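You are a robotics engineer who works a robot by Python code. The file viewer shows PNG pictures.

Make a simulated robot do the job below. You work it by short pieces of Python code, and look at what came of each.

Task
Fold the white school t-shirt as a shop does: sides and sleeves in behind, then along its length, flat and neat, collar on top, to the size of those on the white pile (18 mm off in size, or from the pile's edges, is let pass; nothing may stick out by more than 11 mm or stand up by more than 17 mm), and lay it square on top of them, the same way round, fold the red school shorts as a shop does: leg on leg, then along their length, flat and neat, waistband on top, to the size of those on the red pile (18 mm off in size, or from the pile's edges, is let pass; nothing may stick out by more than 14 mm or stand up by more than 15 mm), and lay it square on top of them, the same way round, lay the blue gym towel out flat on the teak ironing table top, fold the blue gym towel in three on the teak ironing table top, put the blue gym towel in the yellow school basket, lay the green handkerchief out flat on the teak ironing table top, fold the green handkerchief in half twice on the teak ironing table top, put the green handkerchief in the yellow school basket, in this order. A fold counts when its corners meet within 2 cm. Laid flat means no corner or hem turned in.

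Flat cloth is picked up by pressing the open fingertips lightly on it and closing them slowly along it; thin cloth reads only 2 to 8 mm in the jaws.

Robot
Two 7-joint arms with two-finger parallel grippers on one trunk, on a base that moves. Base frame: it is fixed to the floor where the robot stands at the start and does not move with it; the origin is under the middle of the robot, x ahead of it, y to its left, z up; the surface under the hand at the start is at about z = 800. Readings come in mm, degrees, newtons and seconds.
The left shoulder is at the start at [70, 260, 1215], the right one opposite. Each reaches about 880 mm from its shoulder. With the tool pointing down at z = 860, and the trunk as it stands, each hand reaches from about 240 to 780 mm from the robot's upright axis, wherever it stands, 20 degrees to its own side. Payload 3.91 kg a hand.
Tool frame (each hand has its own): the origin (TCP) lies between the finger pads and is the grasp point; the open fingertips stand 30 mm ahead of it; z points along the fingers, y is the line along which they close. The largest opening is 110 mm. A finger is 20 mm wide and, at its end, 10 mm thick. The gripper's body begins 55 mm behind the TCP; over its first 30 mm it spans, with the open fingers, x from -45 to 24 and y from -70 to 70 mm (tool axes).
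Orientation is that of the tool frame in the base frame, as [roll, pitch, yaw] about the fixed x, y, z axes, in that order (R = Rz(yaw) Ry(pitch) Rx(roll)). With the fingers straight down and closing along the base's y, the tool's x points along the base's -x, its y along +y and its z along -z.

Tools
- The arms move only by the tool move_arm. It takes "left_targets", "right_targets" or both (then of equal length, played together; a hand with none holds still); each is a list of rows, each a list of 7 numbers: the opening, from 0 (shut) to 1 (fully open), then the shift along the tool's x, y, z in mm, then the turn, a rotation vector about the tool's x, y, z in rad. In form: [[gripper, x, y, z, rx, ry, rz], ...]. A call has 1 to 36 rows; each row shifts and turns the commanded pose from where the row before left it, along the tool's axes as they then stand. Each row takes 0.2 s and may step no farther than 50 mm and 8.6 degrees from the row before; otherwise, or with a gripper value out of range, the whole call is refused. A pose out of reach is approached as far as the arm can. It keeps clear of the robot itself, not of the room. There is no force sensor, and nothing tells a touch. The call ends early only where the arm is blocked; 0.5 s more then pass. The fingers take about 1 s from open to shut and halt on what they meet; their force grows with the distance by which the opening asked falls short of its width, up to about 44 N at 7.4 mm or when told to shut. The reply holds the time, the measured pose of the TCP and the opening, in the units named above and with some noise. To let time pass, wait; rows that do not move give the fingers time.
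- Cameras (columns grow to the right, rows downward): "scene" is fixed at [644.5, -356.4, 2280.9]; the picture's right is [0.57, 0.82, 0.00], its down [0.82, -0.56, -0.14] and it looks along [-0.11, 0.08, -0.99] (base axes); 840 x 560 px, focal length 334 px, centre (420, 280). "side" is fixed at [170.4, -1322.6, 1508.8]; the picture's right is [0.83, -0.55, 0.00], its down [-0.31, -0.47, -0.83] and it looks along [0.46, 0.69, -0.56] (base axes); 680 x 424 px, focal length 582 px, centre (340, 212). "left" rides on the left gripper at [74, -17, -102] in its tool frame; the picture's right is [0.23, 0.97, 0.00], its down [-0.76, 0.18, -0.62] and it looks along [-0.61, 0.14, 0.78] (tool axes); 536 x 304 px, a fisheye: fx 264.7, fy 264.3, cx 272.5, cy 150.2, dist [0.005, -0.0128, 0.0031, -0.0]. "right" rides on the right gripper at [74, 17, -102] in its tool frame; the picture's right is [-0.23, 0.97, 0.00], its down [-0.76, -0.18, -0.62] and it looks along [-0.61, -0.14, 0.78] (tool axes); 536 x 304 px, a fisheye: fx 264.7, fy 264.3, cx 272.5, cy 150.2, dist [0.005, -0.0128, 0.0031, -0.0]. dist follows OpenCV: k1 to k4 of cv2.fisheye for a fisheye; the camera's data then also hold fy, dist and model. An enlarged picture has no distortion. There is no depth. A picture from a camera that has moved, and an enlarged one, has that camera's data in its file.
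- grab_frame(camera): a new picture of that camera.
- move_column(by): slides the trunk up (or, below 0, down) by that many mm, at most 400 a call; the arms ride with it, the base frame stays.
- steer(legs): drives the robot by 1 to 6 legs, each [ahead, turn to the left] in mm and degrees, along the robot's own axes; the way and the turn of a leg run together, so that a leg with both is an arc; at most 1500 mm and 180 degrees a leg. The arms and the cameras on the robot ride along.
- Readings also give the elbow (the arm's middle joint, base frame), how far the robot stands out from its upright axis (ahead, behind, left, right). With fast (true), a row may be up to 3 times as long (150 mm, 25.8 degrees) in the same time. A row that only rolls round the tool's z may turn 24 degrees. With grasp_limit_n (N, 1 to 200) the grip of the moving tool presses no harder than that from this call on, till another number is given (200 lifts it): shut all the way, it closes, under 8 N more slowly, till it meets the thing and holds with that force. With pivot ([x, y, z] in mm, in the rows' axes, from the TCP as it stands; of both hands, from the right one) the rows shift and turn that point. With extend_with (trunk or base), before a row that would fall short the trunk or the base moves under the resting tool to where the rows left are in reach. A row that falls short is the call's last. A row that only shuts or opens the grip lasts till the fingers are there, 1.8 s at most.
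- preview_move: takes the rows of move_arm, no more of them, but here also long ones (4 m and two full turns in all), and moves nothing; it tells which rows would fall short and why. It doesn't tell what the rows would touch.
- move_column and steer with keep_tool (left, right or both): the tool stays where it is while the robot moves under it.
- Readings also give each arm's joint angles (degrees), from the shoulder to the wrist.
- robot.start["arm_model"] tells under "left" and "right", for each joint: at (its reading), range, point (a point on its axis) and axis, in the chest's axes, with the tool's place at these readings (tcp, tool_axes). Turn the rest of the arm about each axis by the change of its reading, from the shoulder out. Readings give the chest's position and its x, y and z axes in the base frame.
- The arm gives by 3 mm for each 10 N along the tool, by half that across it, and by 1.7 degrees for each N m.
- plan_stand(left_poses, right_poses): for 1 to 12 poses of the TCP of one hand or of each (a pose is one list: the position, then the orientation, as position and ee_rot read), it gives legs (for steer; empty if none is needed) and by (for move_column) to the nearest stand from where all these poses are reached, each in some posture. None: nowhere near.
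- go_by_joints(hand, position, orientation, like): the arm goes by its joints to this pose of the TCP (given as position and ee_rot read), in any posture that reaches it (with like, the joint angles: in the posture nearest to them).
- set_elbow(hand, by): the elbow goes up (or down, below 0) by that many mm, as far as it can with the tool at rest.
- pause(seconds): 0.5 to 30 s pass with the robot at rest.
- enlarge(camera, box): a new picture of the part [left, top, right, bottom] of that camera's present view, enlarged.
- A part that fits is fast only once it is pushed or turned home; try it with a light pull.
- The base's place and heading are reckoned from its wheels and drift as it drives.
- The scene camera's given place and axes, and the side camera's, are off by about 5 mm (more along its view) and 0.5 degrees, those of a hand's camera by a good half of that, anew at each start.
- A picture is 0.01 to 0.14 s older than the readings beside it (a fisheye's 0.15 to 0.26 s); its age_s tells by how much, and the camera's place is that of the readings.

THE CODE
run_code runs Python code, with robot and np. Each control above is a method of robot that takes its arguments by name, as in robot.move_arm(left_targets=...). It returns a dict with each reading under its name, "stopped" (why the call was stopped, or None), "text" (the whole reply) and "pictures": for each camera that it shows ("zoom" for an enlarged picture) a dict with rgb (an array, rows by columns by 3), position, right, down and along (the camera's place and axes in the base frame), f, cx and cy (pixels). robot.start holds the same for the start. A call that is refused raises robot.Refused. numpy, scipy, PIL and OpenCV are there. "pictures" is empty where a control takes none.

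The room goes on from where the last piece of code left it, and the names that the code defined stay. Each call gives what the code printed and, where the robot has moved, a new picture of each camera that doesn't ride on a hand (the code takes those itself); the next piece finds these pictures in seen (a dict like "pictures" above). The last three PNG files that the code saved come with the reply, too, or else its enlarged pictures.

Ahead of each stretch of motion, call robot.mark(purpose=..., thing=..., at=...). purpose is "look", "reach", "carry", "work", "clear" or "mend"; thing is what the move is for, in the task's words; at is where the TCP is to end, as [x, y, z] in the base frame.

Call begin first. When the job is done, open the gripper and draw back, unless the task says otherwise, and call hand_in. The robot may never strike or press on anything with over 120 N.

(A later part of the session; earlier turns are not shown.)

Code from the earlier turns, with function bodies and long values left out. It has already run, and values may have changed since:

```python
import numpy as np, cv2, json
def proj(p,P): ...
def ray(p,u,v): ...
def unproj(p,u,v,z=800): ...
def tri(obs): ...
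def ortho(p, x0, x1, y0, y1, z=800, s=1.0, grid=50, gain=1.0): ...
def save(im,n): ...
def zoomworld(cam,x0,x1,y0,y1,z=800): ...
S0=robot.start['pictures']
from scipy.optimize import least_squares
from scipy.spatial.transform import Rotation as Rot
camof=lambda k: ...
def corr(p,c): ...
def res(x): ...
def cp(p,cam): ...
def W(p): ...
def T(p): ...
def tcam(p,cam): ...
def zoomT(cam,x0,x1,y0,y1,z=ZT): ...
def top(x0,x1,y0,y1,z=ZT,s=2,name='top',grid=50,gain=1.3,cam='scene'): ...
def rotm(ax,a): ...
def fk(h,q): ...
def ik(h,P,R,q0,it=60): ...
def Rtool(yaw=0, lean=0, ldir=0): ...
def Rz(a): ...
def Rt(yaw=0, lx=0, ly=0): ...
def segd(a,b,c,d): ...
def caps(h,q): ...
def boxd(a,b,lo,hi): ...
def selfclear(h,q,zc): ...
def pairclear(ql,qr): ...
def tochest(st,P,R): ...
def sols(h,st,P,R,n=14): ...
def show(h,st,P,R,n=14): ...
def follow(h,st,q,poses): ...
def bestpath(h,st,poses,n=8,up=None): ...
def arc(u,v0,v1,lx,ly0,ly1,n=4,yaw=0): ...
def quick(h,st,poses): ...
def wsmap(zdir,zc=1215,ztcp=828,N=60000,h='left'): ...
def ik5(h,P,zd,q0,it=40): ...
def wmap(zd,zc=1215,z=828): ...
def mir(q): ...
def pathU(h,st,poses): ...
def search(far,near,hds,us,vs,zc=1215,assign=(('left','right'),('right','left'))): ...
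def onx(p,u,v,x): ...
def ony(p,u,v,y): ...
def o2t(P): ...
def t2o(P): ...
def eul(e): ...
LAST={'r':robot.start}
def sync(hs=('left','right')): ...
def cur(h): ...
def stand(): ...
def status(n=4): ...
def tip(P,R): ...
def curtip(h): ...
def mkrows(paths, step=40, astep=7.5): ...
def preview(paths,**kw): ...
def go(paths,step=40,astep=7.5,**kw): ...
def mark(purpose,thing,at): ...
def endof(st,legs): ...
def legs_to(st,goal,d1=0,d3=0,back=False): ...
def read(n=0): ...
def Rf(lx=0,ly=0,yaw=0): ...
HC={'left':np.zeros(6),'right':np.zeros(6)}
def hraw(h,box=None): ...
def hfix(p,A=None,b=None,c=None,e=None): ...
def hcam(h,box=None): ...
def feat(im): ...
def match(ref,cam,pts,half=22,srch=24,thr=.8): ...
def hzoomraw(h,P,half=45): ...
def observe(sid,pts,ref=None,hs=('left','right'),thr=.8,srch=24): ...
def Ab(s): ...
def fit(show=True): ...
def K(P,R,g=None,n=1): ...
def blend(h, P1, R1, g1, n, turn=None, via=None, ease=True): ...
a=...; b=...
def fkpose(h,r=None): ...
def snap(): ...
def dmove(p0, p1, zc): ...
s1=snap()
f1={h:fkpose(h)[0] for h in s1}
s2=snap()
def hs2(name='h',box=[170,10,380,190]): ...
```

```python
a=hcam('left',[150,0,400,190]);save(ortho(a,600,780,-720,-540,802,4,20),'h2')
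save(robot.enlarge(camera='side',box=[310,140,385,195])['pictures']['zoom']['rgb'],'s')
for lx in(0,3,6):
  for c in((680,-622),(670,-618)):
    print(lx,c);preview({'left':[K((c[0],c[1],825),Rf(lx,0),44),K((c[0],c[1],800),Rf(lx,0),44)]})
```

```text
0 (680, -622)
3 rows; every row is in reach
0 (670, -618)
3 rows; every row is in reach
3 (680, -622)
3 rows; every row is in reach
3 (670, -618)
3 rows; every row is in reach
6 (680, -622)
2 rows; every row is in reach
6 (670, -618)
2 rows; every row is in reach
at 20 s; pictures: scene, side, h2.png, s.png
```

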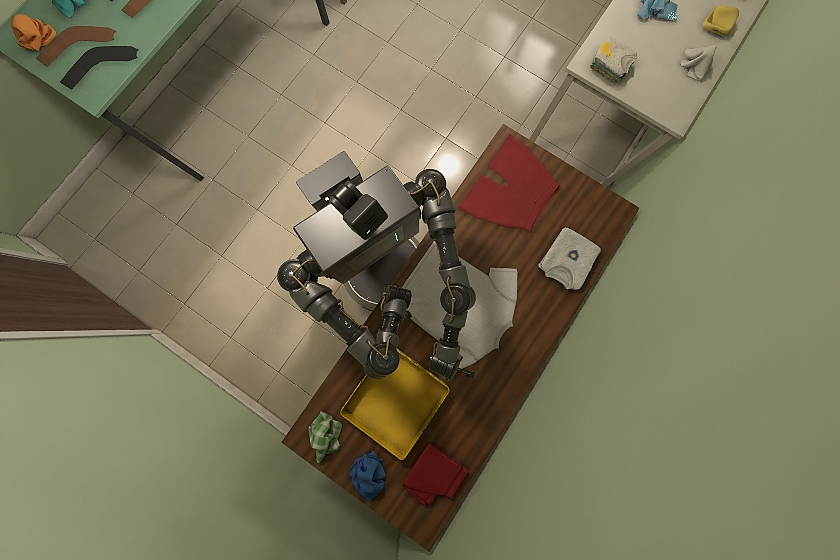

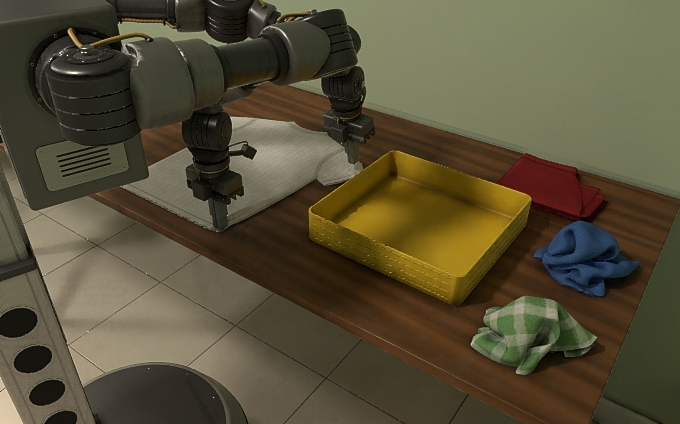

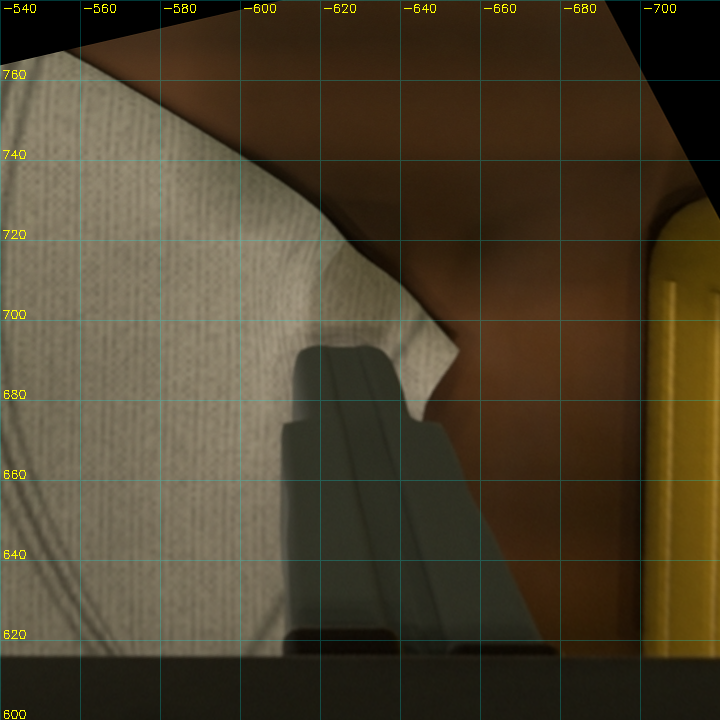

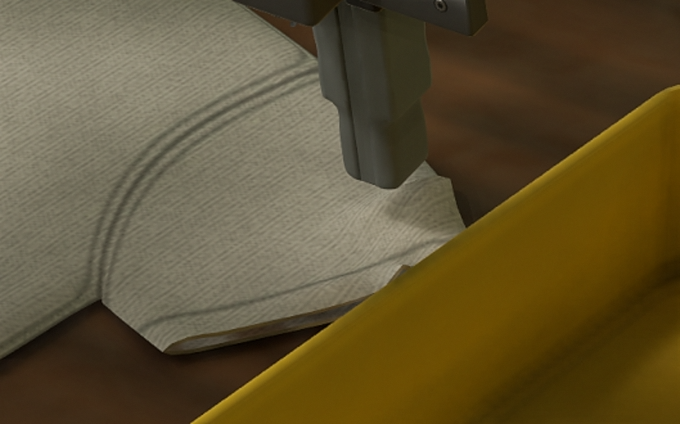

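```python
mark('mend','white school t-shirt',(688,-600,830))
go({'left':[K((688,-619,826),Rf(4,0),44,3),K((688,-619,808),Rf(0,0),44,2),K((688,-619,799),Rf(0,0),44,2)]});status();s1=hs2('h1')
go({'left':[K((688,-599,799),Rf(),3,10),K((688,-599,800),Rf(),0,2)]});status();hs2(box=[200,40,340,160])
save(robot.enlarge(camera='side',box=[300,125,400,190])['pictures']['zoom']['rgb'],'s')
```

```text
left tcp [ 684.8 -620.1  832.4] err [-3.2 -1.1  3.4] rerr 0.4 gap 44.2 q [  84  -23 -146   25  -54   43   -3] elb [ 502. -436. 1156.]
right tcp [ 332.5 -533.6  839.5] err [ 0.5  0.4 -2.5] rerr 0.3 gap 1.8 q [  89   -6 -118  131  -68  -18   22] elb [ 439. -724. 1196.]
t 21.8 stand [  89.8 -384.8  -20.7 1215.4]
left tcp [ 687.6 -602.5  833.3] err [-0.4 -3.5  3.3] rerr 0.3 gap 3.4 q [  86  -19 -138   32  -57   36   -6] elb [ 524. -424. 1170.]
right tcp [ 332.6 -533.9  839.3] err [ 0.6  0.1 -2.7] rerr 0.3 gap 1.8 q [  89   -6 -118  131  -68  -18   22] elb [ 439. -724. 1196.]
t 25.3 stand [  89.8 -385.   -20.7 1215.2]
at 25 s; pictures: scene, side, h1.png, h.png, s.png
```

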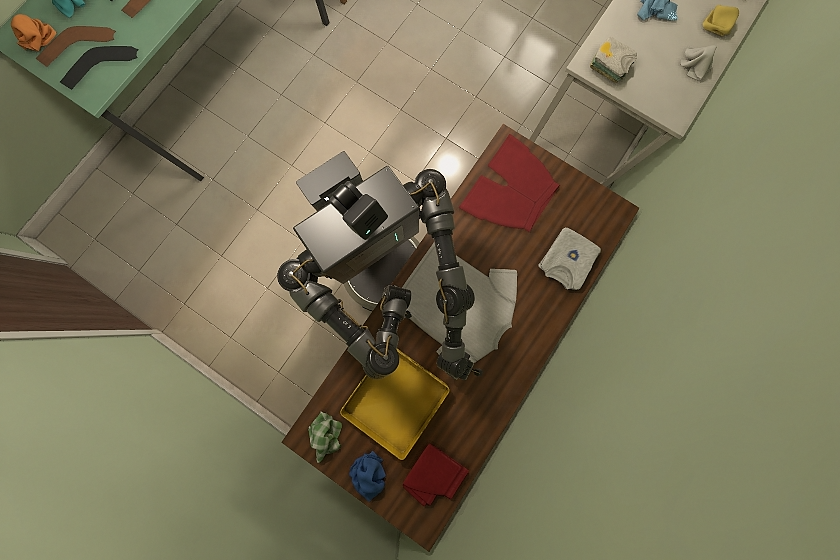

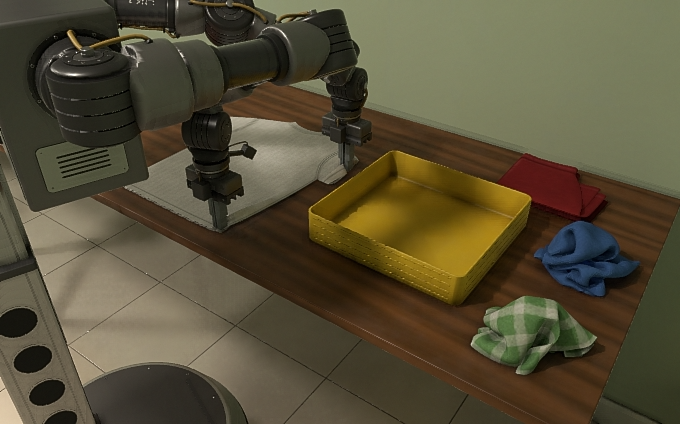

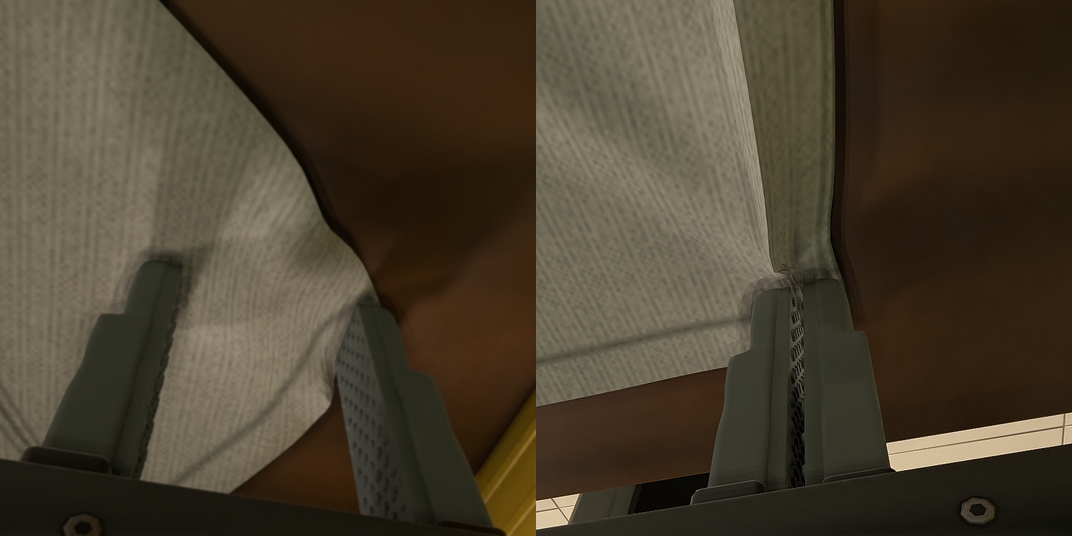

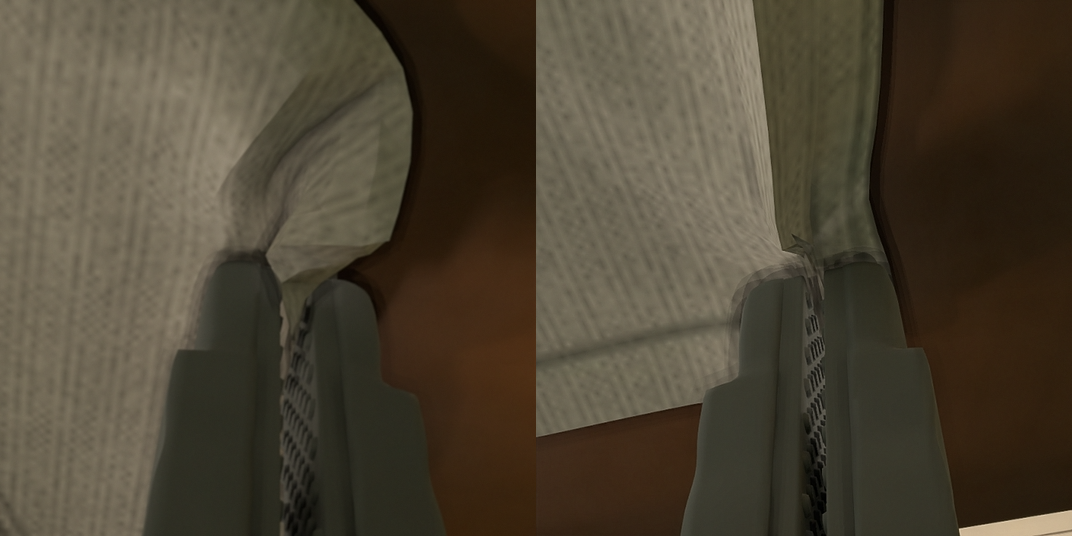

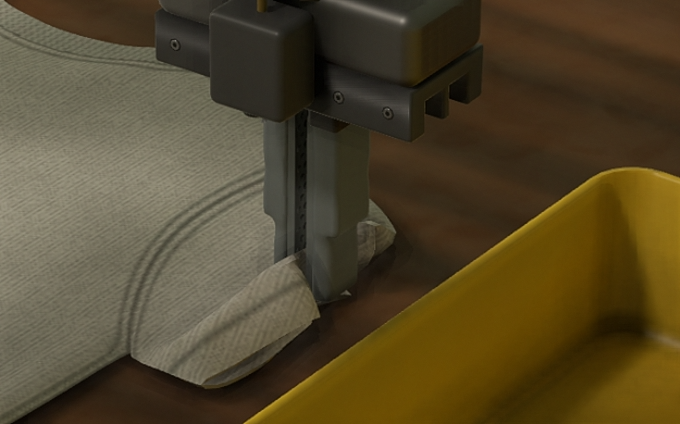

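```python
def farc(P0,P1,R0,R1,t0,t1,n,hf=.9,g=0):
    P0=np.array(P0,float);P1=np.array(P1,float);r=np.linalg.norm((P1-P0)[:2])/2;rv=Rot.from_matrix(R0.T@R1).as_rotvec();o=[]
    for t in np.linspace(t0,t1,n+1)[1:]:
        s=(1-np.cos(np.pi*t))/2;P=P0+(P1-P0)*s;P[2]+=r*hf*np.sin(np.pi*t)
        o.append(K(P,R0@Rot.from_rotvec(rv*t).as_matrix(),g))
    return o
LA=((688,-599,803),(688,-367,815),Rf(),Rf(0,-25));RA=((332,-534,808),(332,-436,815),Rf(),Rf(0,-8))
P_={'left':farc(*LA,0,1,16),'right':farc(*RA,0,1,16,.8)};preview(P_)
mark('work','white school t-shirt',(688,-367,842))
go({h:p[:10] for h,p in P_.items()});status()
hs2(box=[100,0,440,200]);save(robot.enlarge(camera='side',box=[150,90,390,245])['pictures']['zoom']['rgb'],'s');top(280,860,-700,-80,s=1.4)
```

```text
16 rows; right hand would fall short: row 16 (row 16: joint 2, 5 at its end (1 is at the shoulder); short by 8.0 mm and 1.0 degrees; the last pose is in reach with the trunk moved by 50.0 mm; with extend_with the robot looks for a place from which the rows are in reach)
left tcp [ 688.  -432.2  937.7] err [ 0.  -1.6  1.1] rerr 0.2 gap 3.4 q [ 100   28 -112   95  -57    8   -2] elb [ 627. -140. 1256.]
right tcp [ 333.2 -463.5  878.1] err [ 1.2  0.2 -0.8] rerr 0.4 gap 1.8 q [  96  -20 -112  126  -71   -6   33] elb [ 441. -626. 1236.]
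t 27.9 stand [  90.5 -385.   -20.7 1213.5]
at 29 s; pictures: scene, side, h.png, s.png, top.png
```

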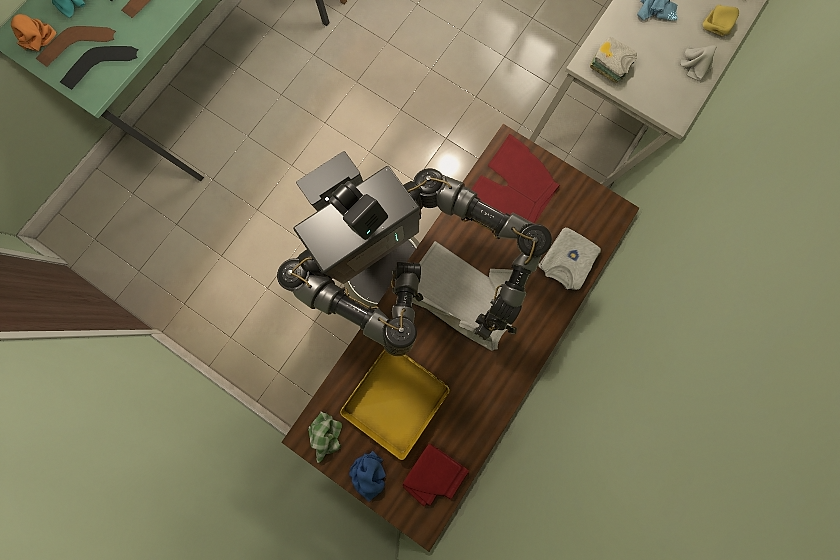

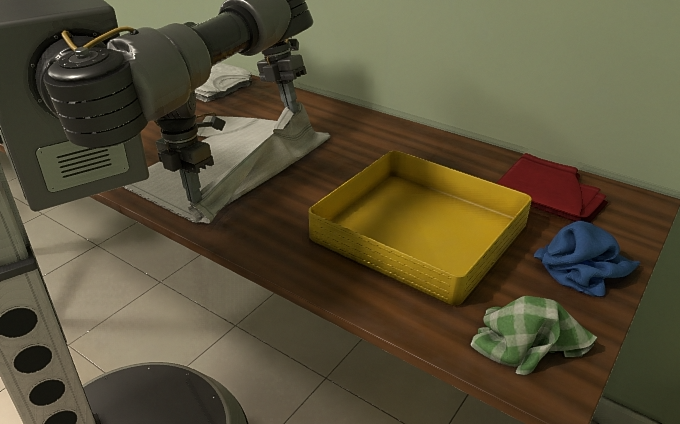

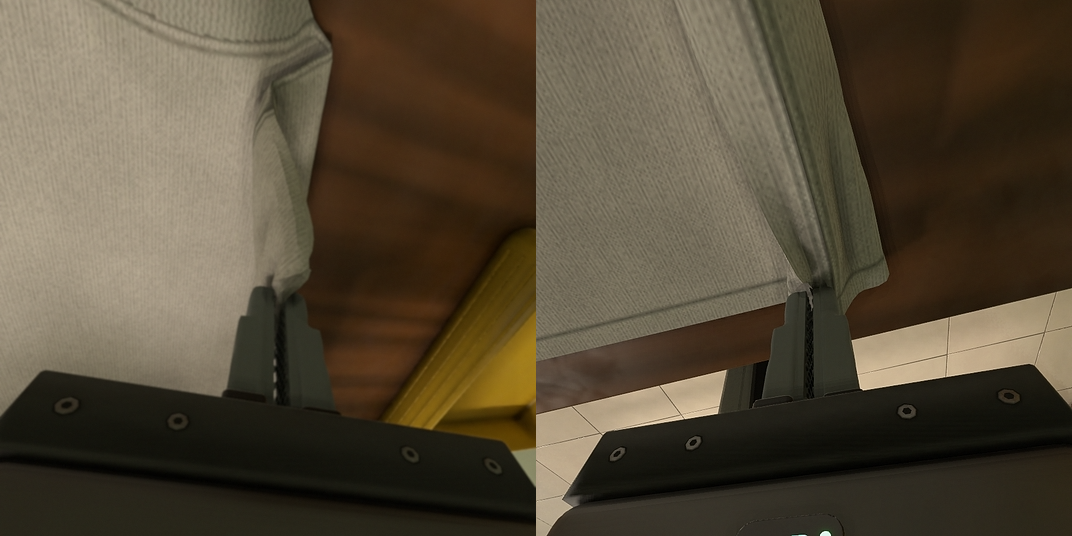

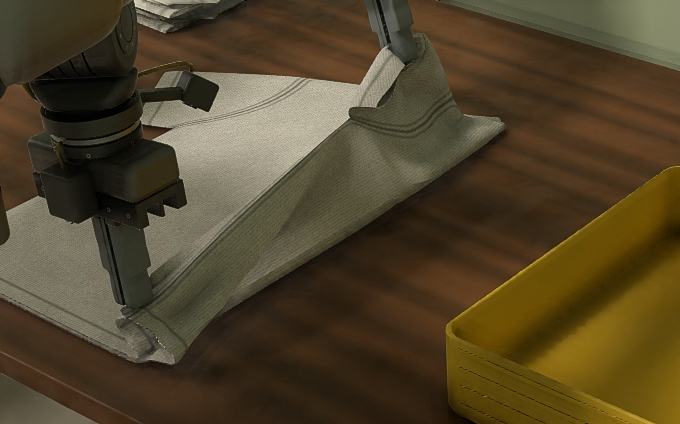

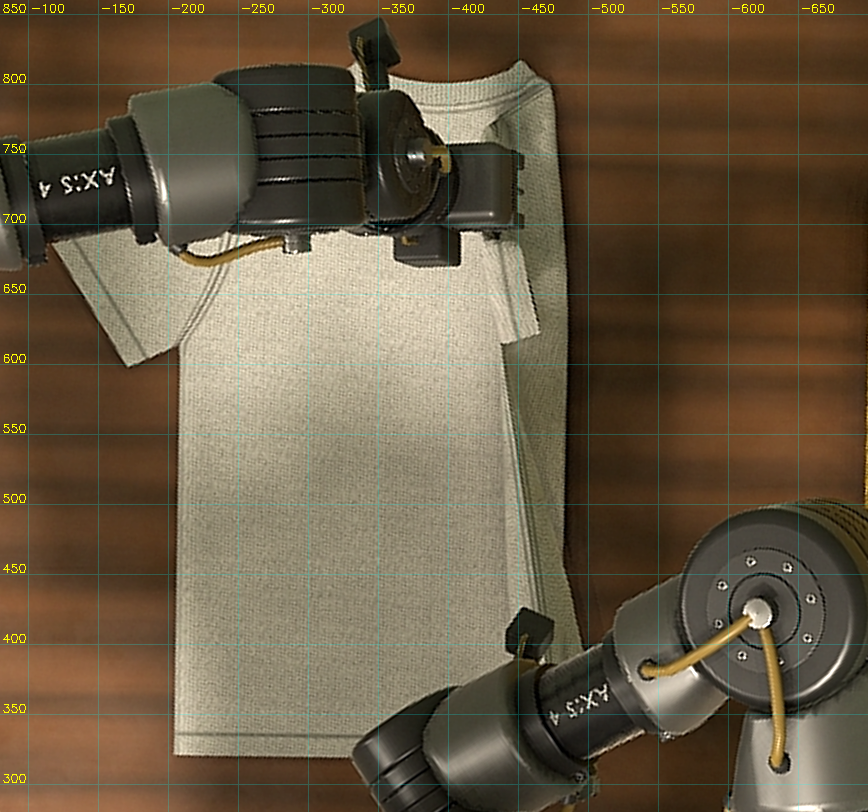

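```python
pl=blend('left',(695,-372,816),Rf(0,-25),0,7,via=(692,-378,880),ease=False)
for R1 in (Rf(-8,4),Rf(-10,8),Rf(-12,12),Rf(-12,16)):
    pr_=blend('right',(333,-410,818),R1,0,7,via=(332,-420,845),ease=False)
    r=preview({'left':pl,'right':pr_})
    if 'every row' in r['text']: break
go({'left':pl,'right':pr_});status()
hs2(box=[100,0,440,200]);save(robot.enlarge(camera='side',box=[150,90,390,245])['pictures']['zoom']['rgb'],'s');top(280,860,-700,-80,s=1.4)
```

```text
7 rows; every row is in reach
left tcp [ 693.5 -361.3  843.7] err [-1.5 -2.   0.5] rerr 0.4 gap 3.3 q [  88   42 -114   96  -41    3  -17] elb [ 611.  -56. 1188.]
right tcp [ 337.9 -411.7  844.7] err [ 0.8  0.3 -2.9] rerr 0.4 gap 1.8 q [  88  -18 -112  115  -64   -5   19] elb [ 446. -642. 1188.]
t 32.0 stand [  90.5 -384.4  -20.7 1213. ]
at 32 s; pictures: scene, side, h.png, s.png, top.png
```

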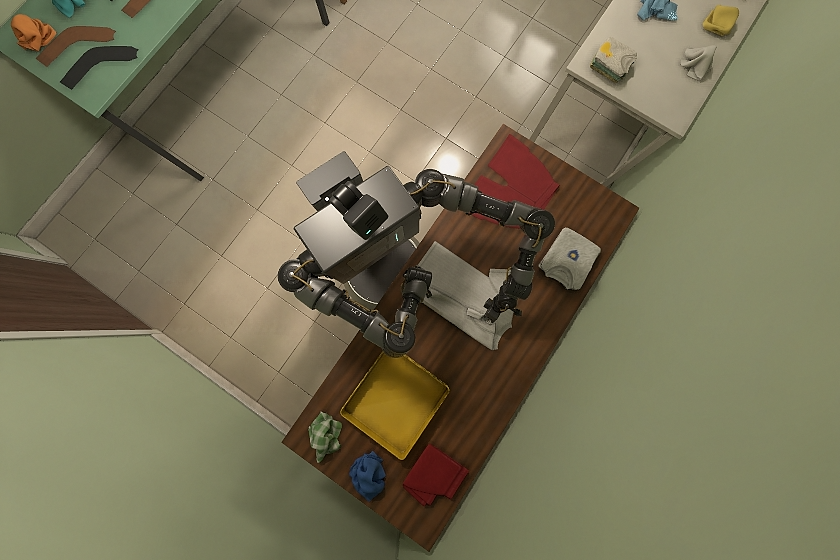

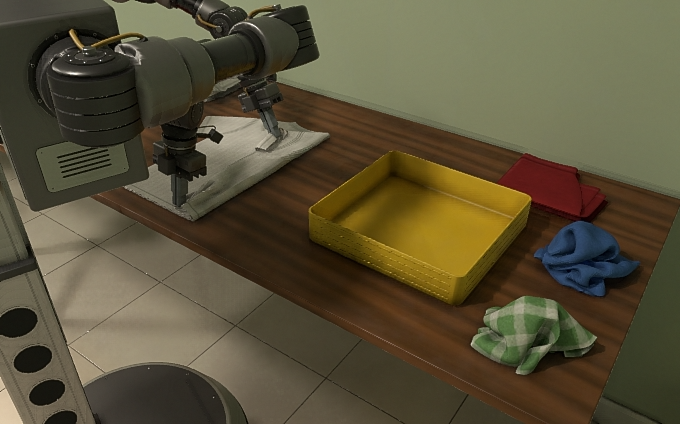

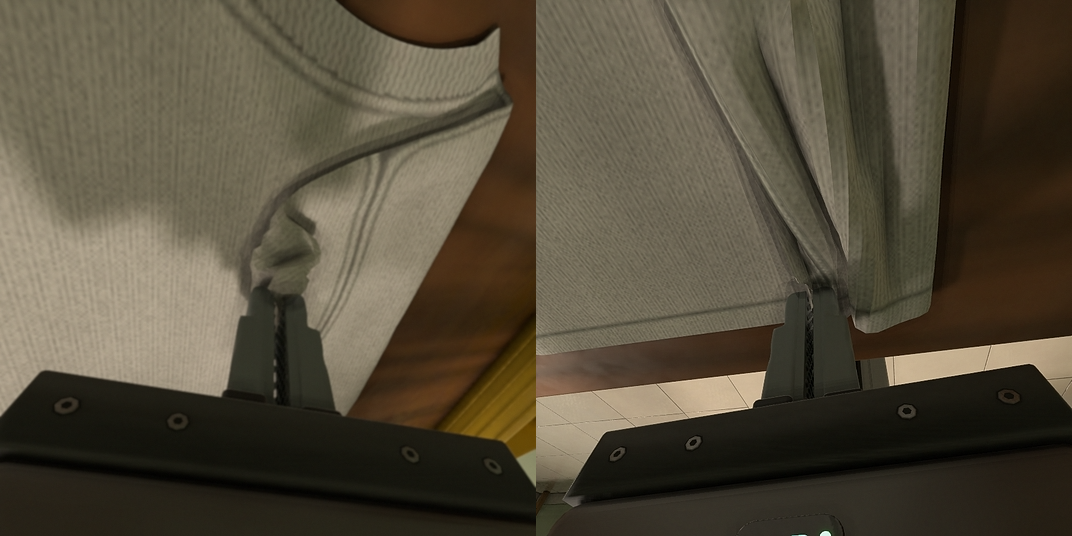

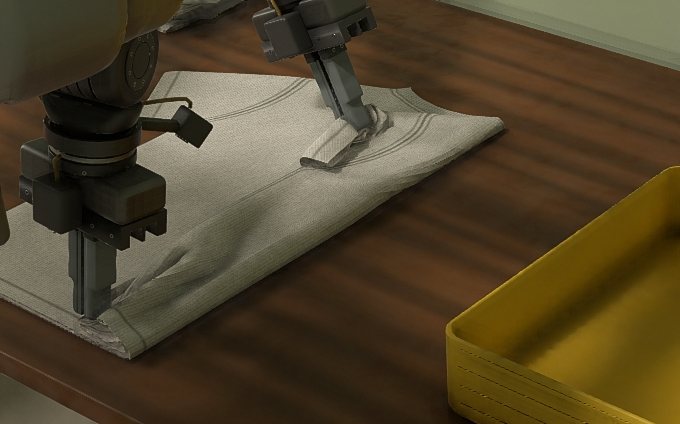

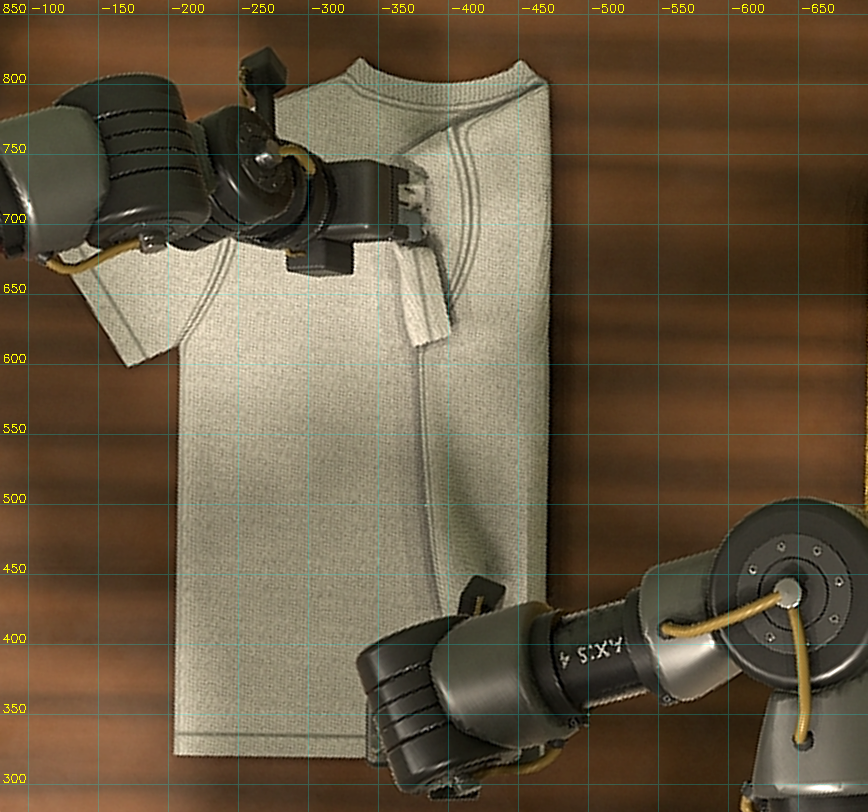

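```python
mark('mend','white school t-shirt',(695,-408,842))
pl=[K((694,-420,870),Rf(0,-18),0,3),K((693,-465,912),Rf(0,-10),0,3),K((692,-503,893),Rf(0,-4),0,3),K((693,-470,880),Rf(0,-14),0,2),K((694,-435,848),Rf(0,-22),0,2),K((695,-408,816),Rf(0,-30),0,3)]
pr_=[K((333,-440,845),Rf(-6,3),0),K((333,-468,864),Rf(-4,0),0),K((333,-497,848),Rf(-2,0),0),K((333,-476,845),Rf(-4,-2),0),K((333,-455,832),Rf(-6,-4),0),K((333,-438,816),Rf(-8,-5),0)]
r=preview({'left':pl,'right':pr_})
if 'every row' in r['text']:
    go({'left':pl,'right':pr_});status()
    s=hs2(box=[100,0,440,200]);save(robot.enlarge(camera='side',box=[150,90,390,245])['pictures']['zoom']['rgb'],'s');p=top(280,860,-700,-80,z=805,s=1.4,name=None)
    save(np.hstack([ortho(p,280,860,-560,-80,805,1.4,50,1.3),ortho(s['right'],280,860,-560,-300,805,1.4,50,1.3)]),'top')
```

```text
16 rows; every row is in reach
left tcp [ 692.8 -394.9  843.2] err [-2.2 -1.9  1.2] rerr 0.2 gap 3.3 q [  85   40 -112   94  -36    3  -17] elb [ 612.  -67. 1180.]
right tcp [ 338.  -435.   841.9] err [ 0.8  0.4 -3.7] rerr 0.3 gap 1.8 q [  89  -22 -115  113  -69   -1   23] elb [ 442. -613. 1198.]
t 36.1 stand [  92.3 -385.2  -20.7 1219.3]
at 36 s; pictures: scene, side, h.png, s.png, top.png
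```

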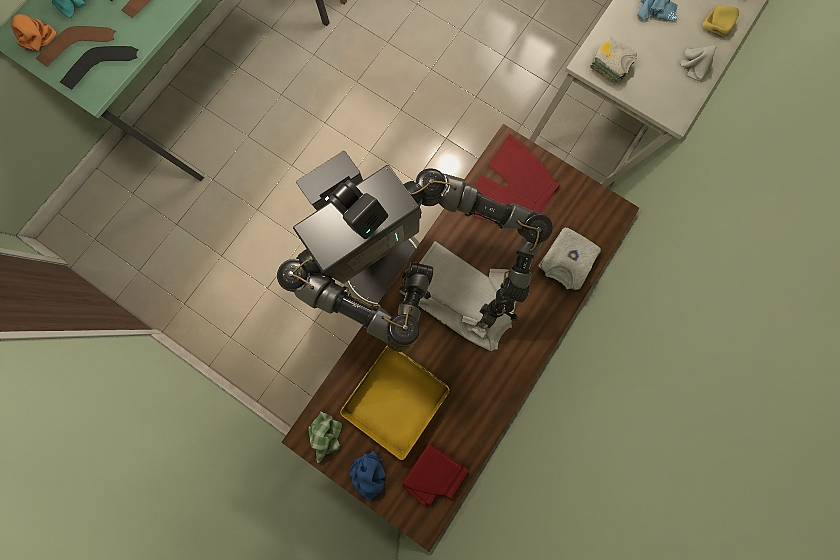

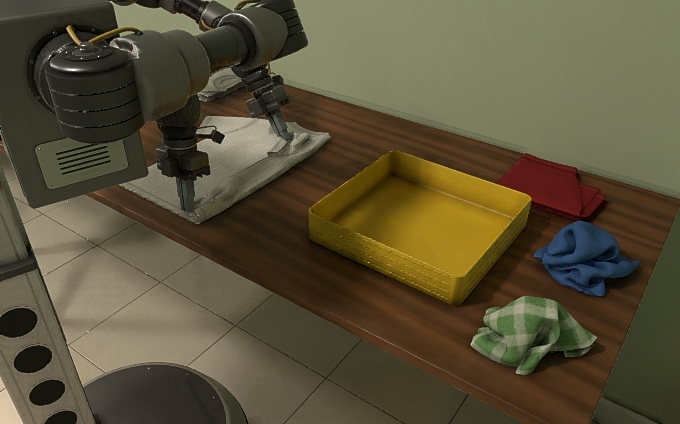

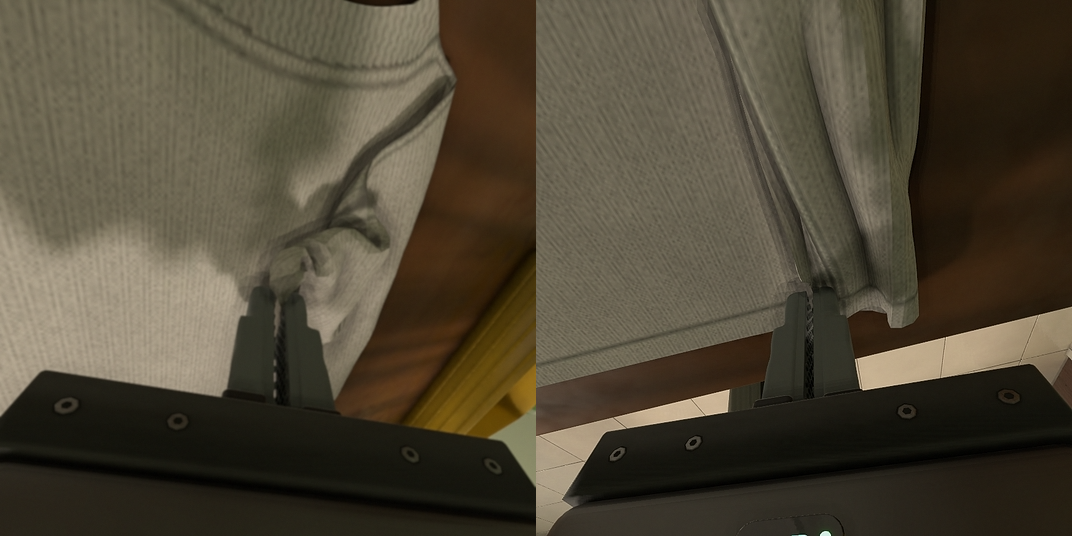

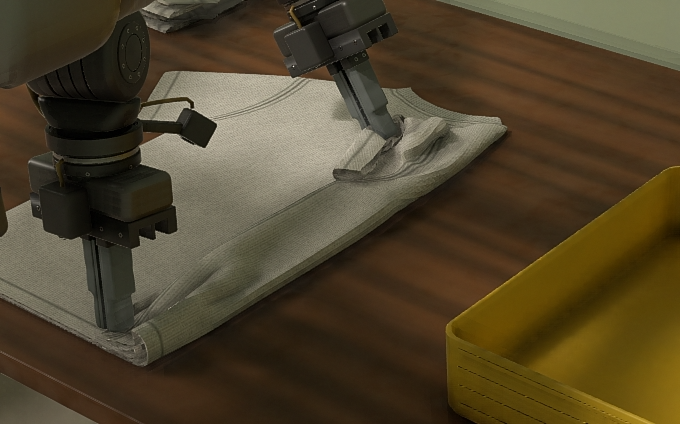

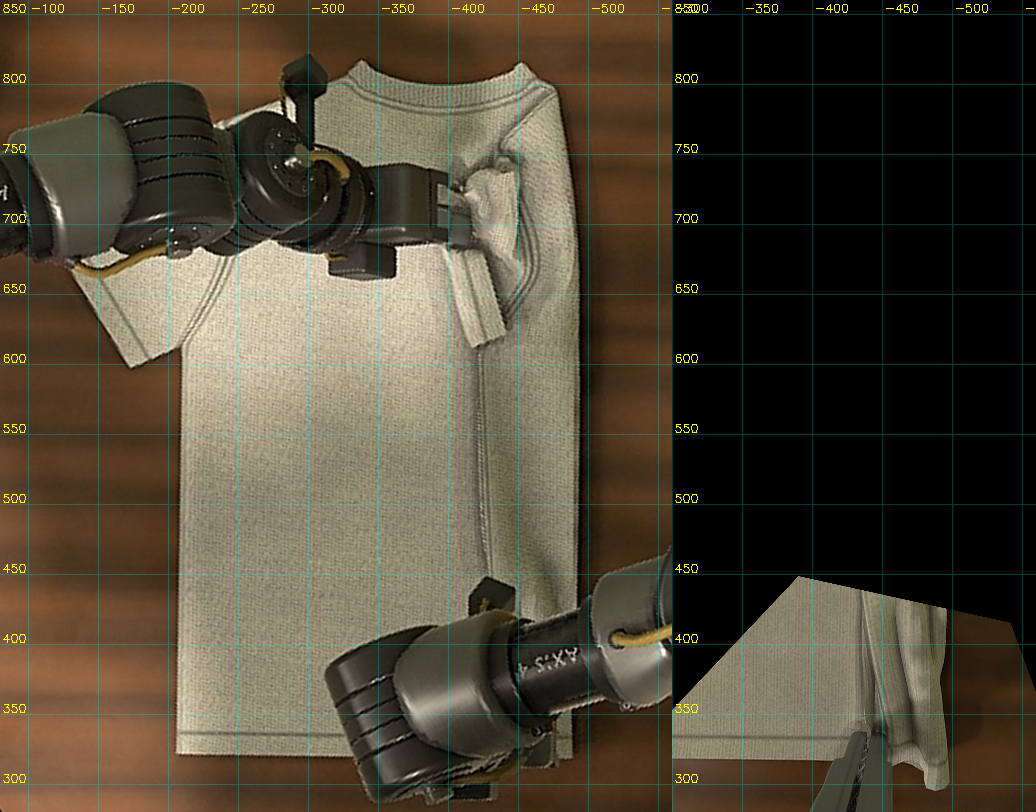

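```python
mark('clear','white school t-shirt',(693,-340,900))
Rl=Rf(0,-30);Rr=Rf(-8,-3)
pl=[K((694,-394,816),Rl,0,2),K((694,-390,818),Rl,14,2),K((694,-368,824),Rl,26,3),K((692,-335,870),Rl,40,3)]
pr_=[K((334,-428,814),Rr,0),K((334,-421,814),Rr,16),K((335,-408,818),Rf(-8,3),28),K((340,-408,865),Rf(-8,3),36)]
r=preview({'left':pl,'right':pr_})
if 'every row' in r['text']:
    go({'left':pl,'right':pr_});status()
    s=hs2(box=[100,0,440,200]);save(robot.enlarge(camera='side',box=[150,90,390,245])['pictures']['zoom']['rgb'],'s');p=top(280,860,-700,-80,z=805,s=1.4,name=None)
    save(np.hstack([ortho(p,280,860,-560,-80,805,1.4,50,1.3),ortho(s['right'],280,860,-560,-300,805,1.4,50,1.3),ortho(s['left'],280,860,-560,-250,805,1.4,50,1.3)]),'top')
```

```text
10 rows; every row is in reach
left tcp [ 690.  -321.2  896.1] err [-2.  -1.2  0.1] rerr 0.2 gap 40.1 q [  91   52 -112  103  -41    6  -19] elb [ 586.    6. 1212.]
right tcp [ 347.3 -410.9  893. ] err [ 3.1 -1.4 -1.7] rerr 0.3 gap 36.1 q [  93  -18 -107  116  -67    1   22] elb [ 446. -640. 1233.]
t 39.0 stand [  92.  -385.   -20.7 1219.2]
at 39 s; pictures: scene, side, h.png, s.png, top.png
```

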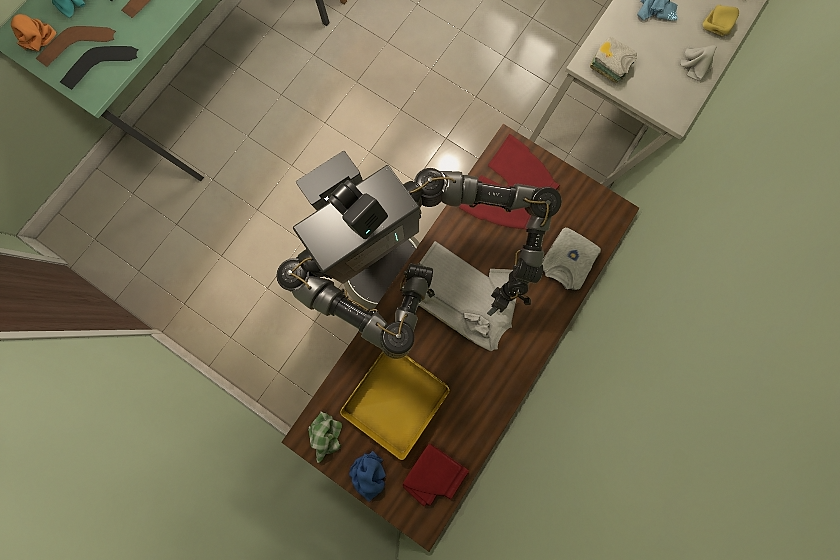

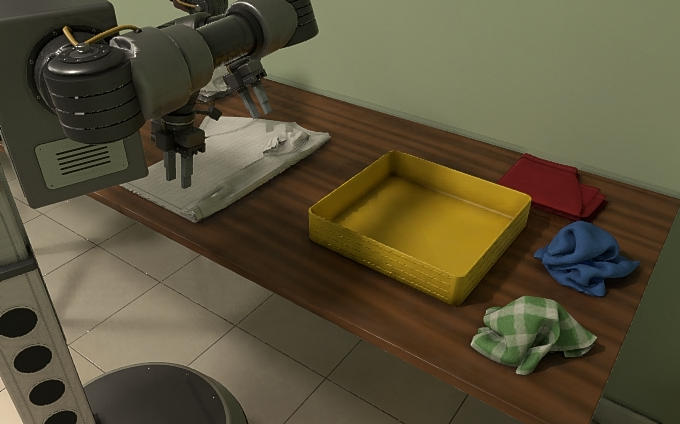

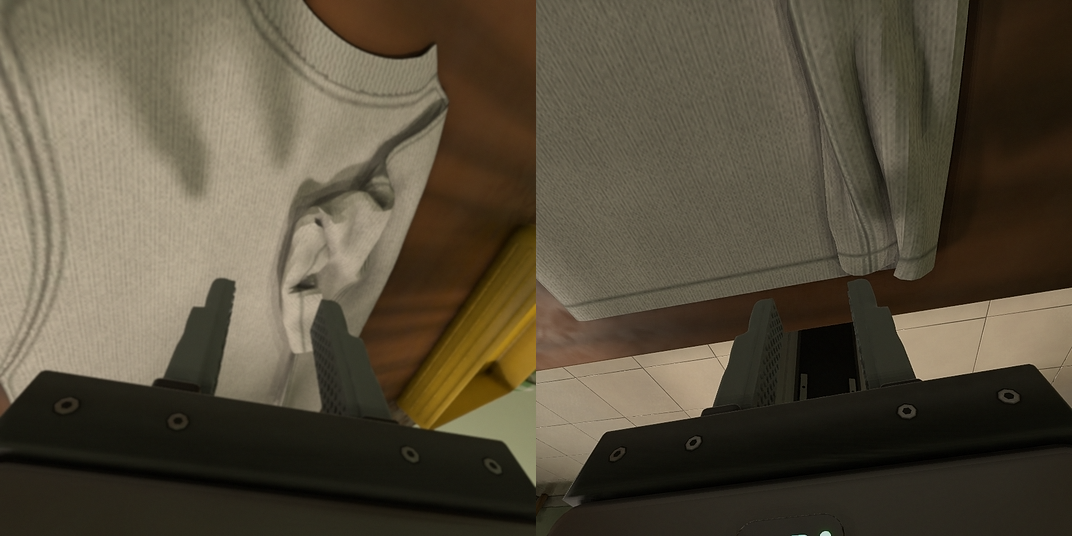

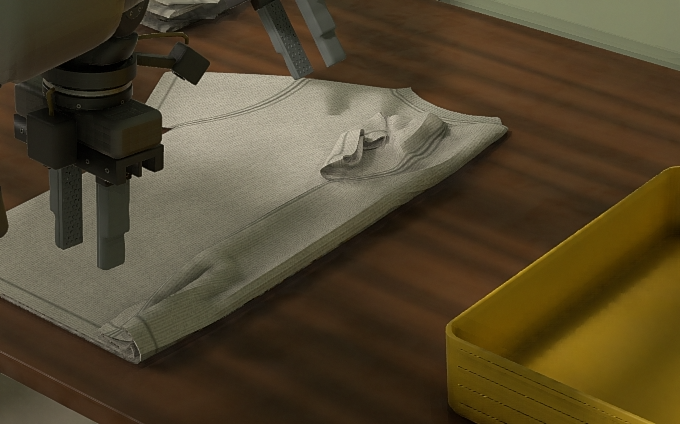

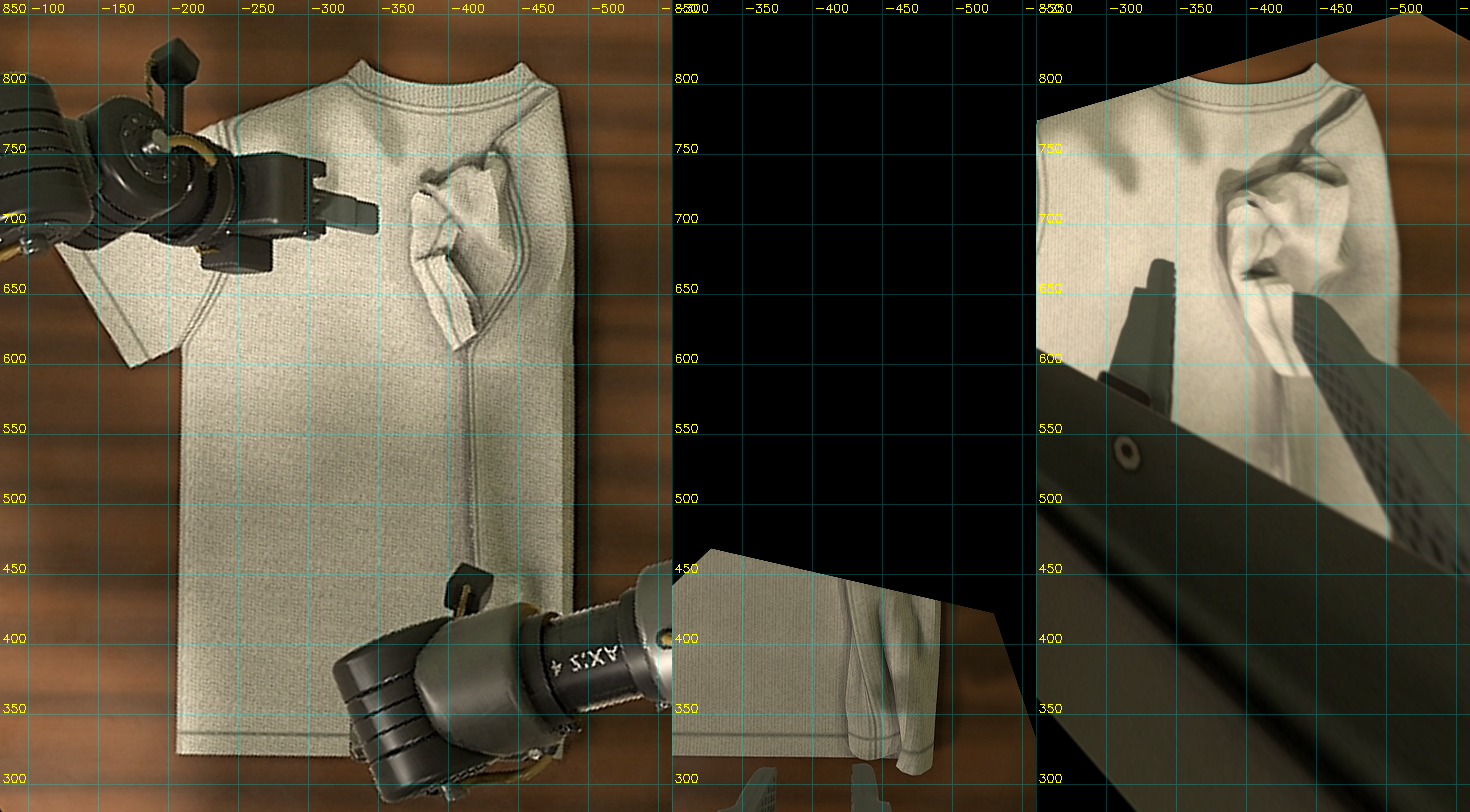

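```python
def hz(h,P,half=45): 
    p=hzoomraw(h,P,half);return None if p is None else hfix(p)
def fz(cam,P,half):
    uv=proj(tcam(S0[cam],cam),P);asp=S0[cam]['rgb'].shape[0]/S0[cam]['rgb'].shape[1]
    return tcam(robot.enlarge(camera=cam,box=[int(uv[0]-half),int(uv[1]-half*asp),int(uv[0]+half),int(uv[1]+half*asp)])['pictures']['zoom'],cam)
def gain(im,g=1.3): return np.clip(im*float(g),0,255).astype(np.uint8)
c=(690,-410,815)
A1=hz('left',c,50);A2=fz('side',c,36);A3=fz('scene',c,30)
save(gain(A1['rgb']),'a');save(gain(A2['rgb']),'b');save(ortho(A3,590,790,-510,-320,815,4,20,1.3),'c')
```

```text
at 39 s; pictures: a.png, b.png, c.png
```

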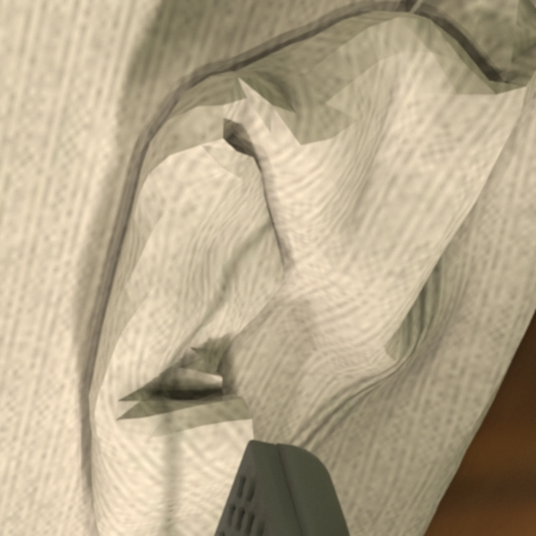

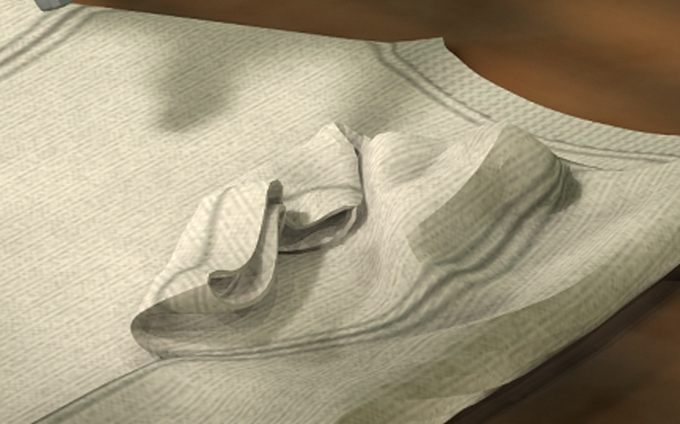

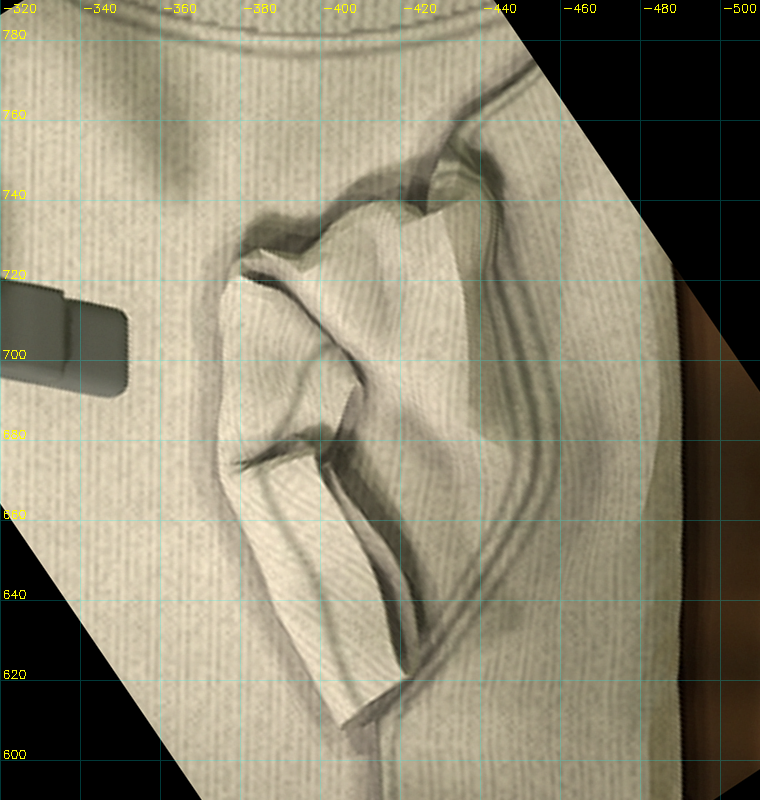

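```python
def o2px(p,u,v,z): return tuple(proj(p,np.array([u,v,z],float)))
print('crease end',tri([(A2,276,181),(A3,*o2px(A3,676,-398,815)),(A1,243,398)]))
print('tip',tri([(A2,359,205),(A3,*o2px(A3,694,-410,815))]))
print('lower corner',tri([(A2,210,274),(A3,*o2px(A3,621,-421,815))]))
print('ridge',tri([(A2,503,124),(A3,*o2px(A3,737,-430,815)),(A1,526,88)]))
print('armpit',tri([(A2,160,358),(A3,*o2px(A3,611,-413,815))]))
print('collar',tri([(A2,443,38),(A3,*o2px(A3,817,-338,805))]))
```

```text
crease end (array([ 675.37, -400.09,  829.64]), [1.5721299478373507, 1.4831987482724531, 2.9408171930377804])
tip (array([ 693.76, -410.55,  817.82]), [0.3286477749547929, 0.32864777495479247])
lower corner (array([ 619.49, -423.03,  832.59]), [0.4287132724469004, 0.42871327244665025])
ridge (array([ 733.35, -432.09,  834.17]), [2.147881747533974, 0.3719873927552374, 2.163843952698631])
armpit (array([ 611.3 , -411.93,  807.86]), [0.47236814645234815, 0.47236814645252495])
collar (array([ 818.66, -337.28,  798.55]), [0.3054791073048716, 0.30547910730478384])
at 39 s; pictures: none, as the robot has not moved
```

```python
mark('mend','white school t-shirt',(674,-401,845))
R0=Rf(0,0,-90)
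pl=blend('left',(674,-400,845),R0,36,12,via=(680,-390,880))+[K((674,-400,814),R0,36,3),K((674,-400,814),R0,0,6),K((674,-400,814),R0,0,1)]
pl2=[K((674,-385,835),Rf(10,0,-90),0,2),K((674,-362,836),Rf(28,0,-90),0,3),K((674,-338,816),Rf(45,0,-90),0,3)]
r=preview({'left':pl+pl2})
if 'every row' in r['text']:
    go({'left':pl},astep=8.5);status();save(gain(fz('side',c,45)['rgb']),'b');save(hcam('left',[200,40,340,160])['rgb'],'a')
```

```text
42 rows; every row is in reach
left tcp [ 671.8 -401.5  844.4] err [-2.2 -1.5  0.4] rerr 0.3 gap 3.1 q [  96   18 -125   89  -56    6  -89] elb [ 626. -207. 1234.]
right tcp [ 347.3 -410.7  892.9] err [ 3.1 -1.2 -1.8] rerr 0.2 gap 36.1 q [  94  -18 -107  116  -66    2   22] elb [ 442. -636. 1233.]
t 44.8 stand [  90.9 -384.7  -20.7 1217.4]
at 45 s; pictures: scene, side, b.png, a.png
```

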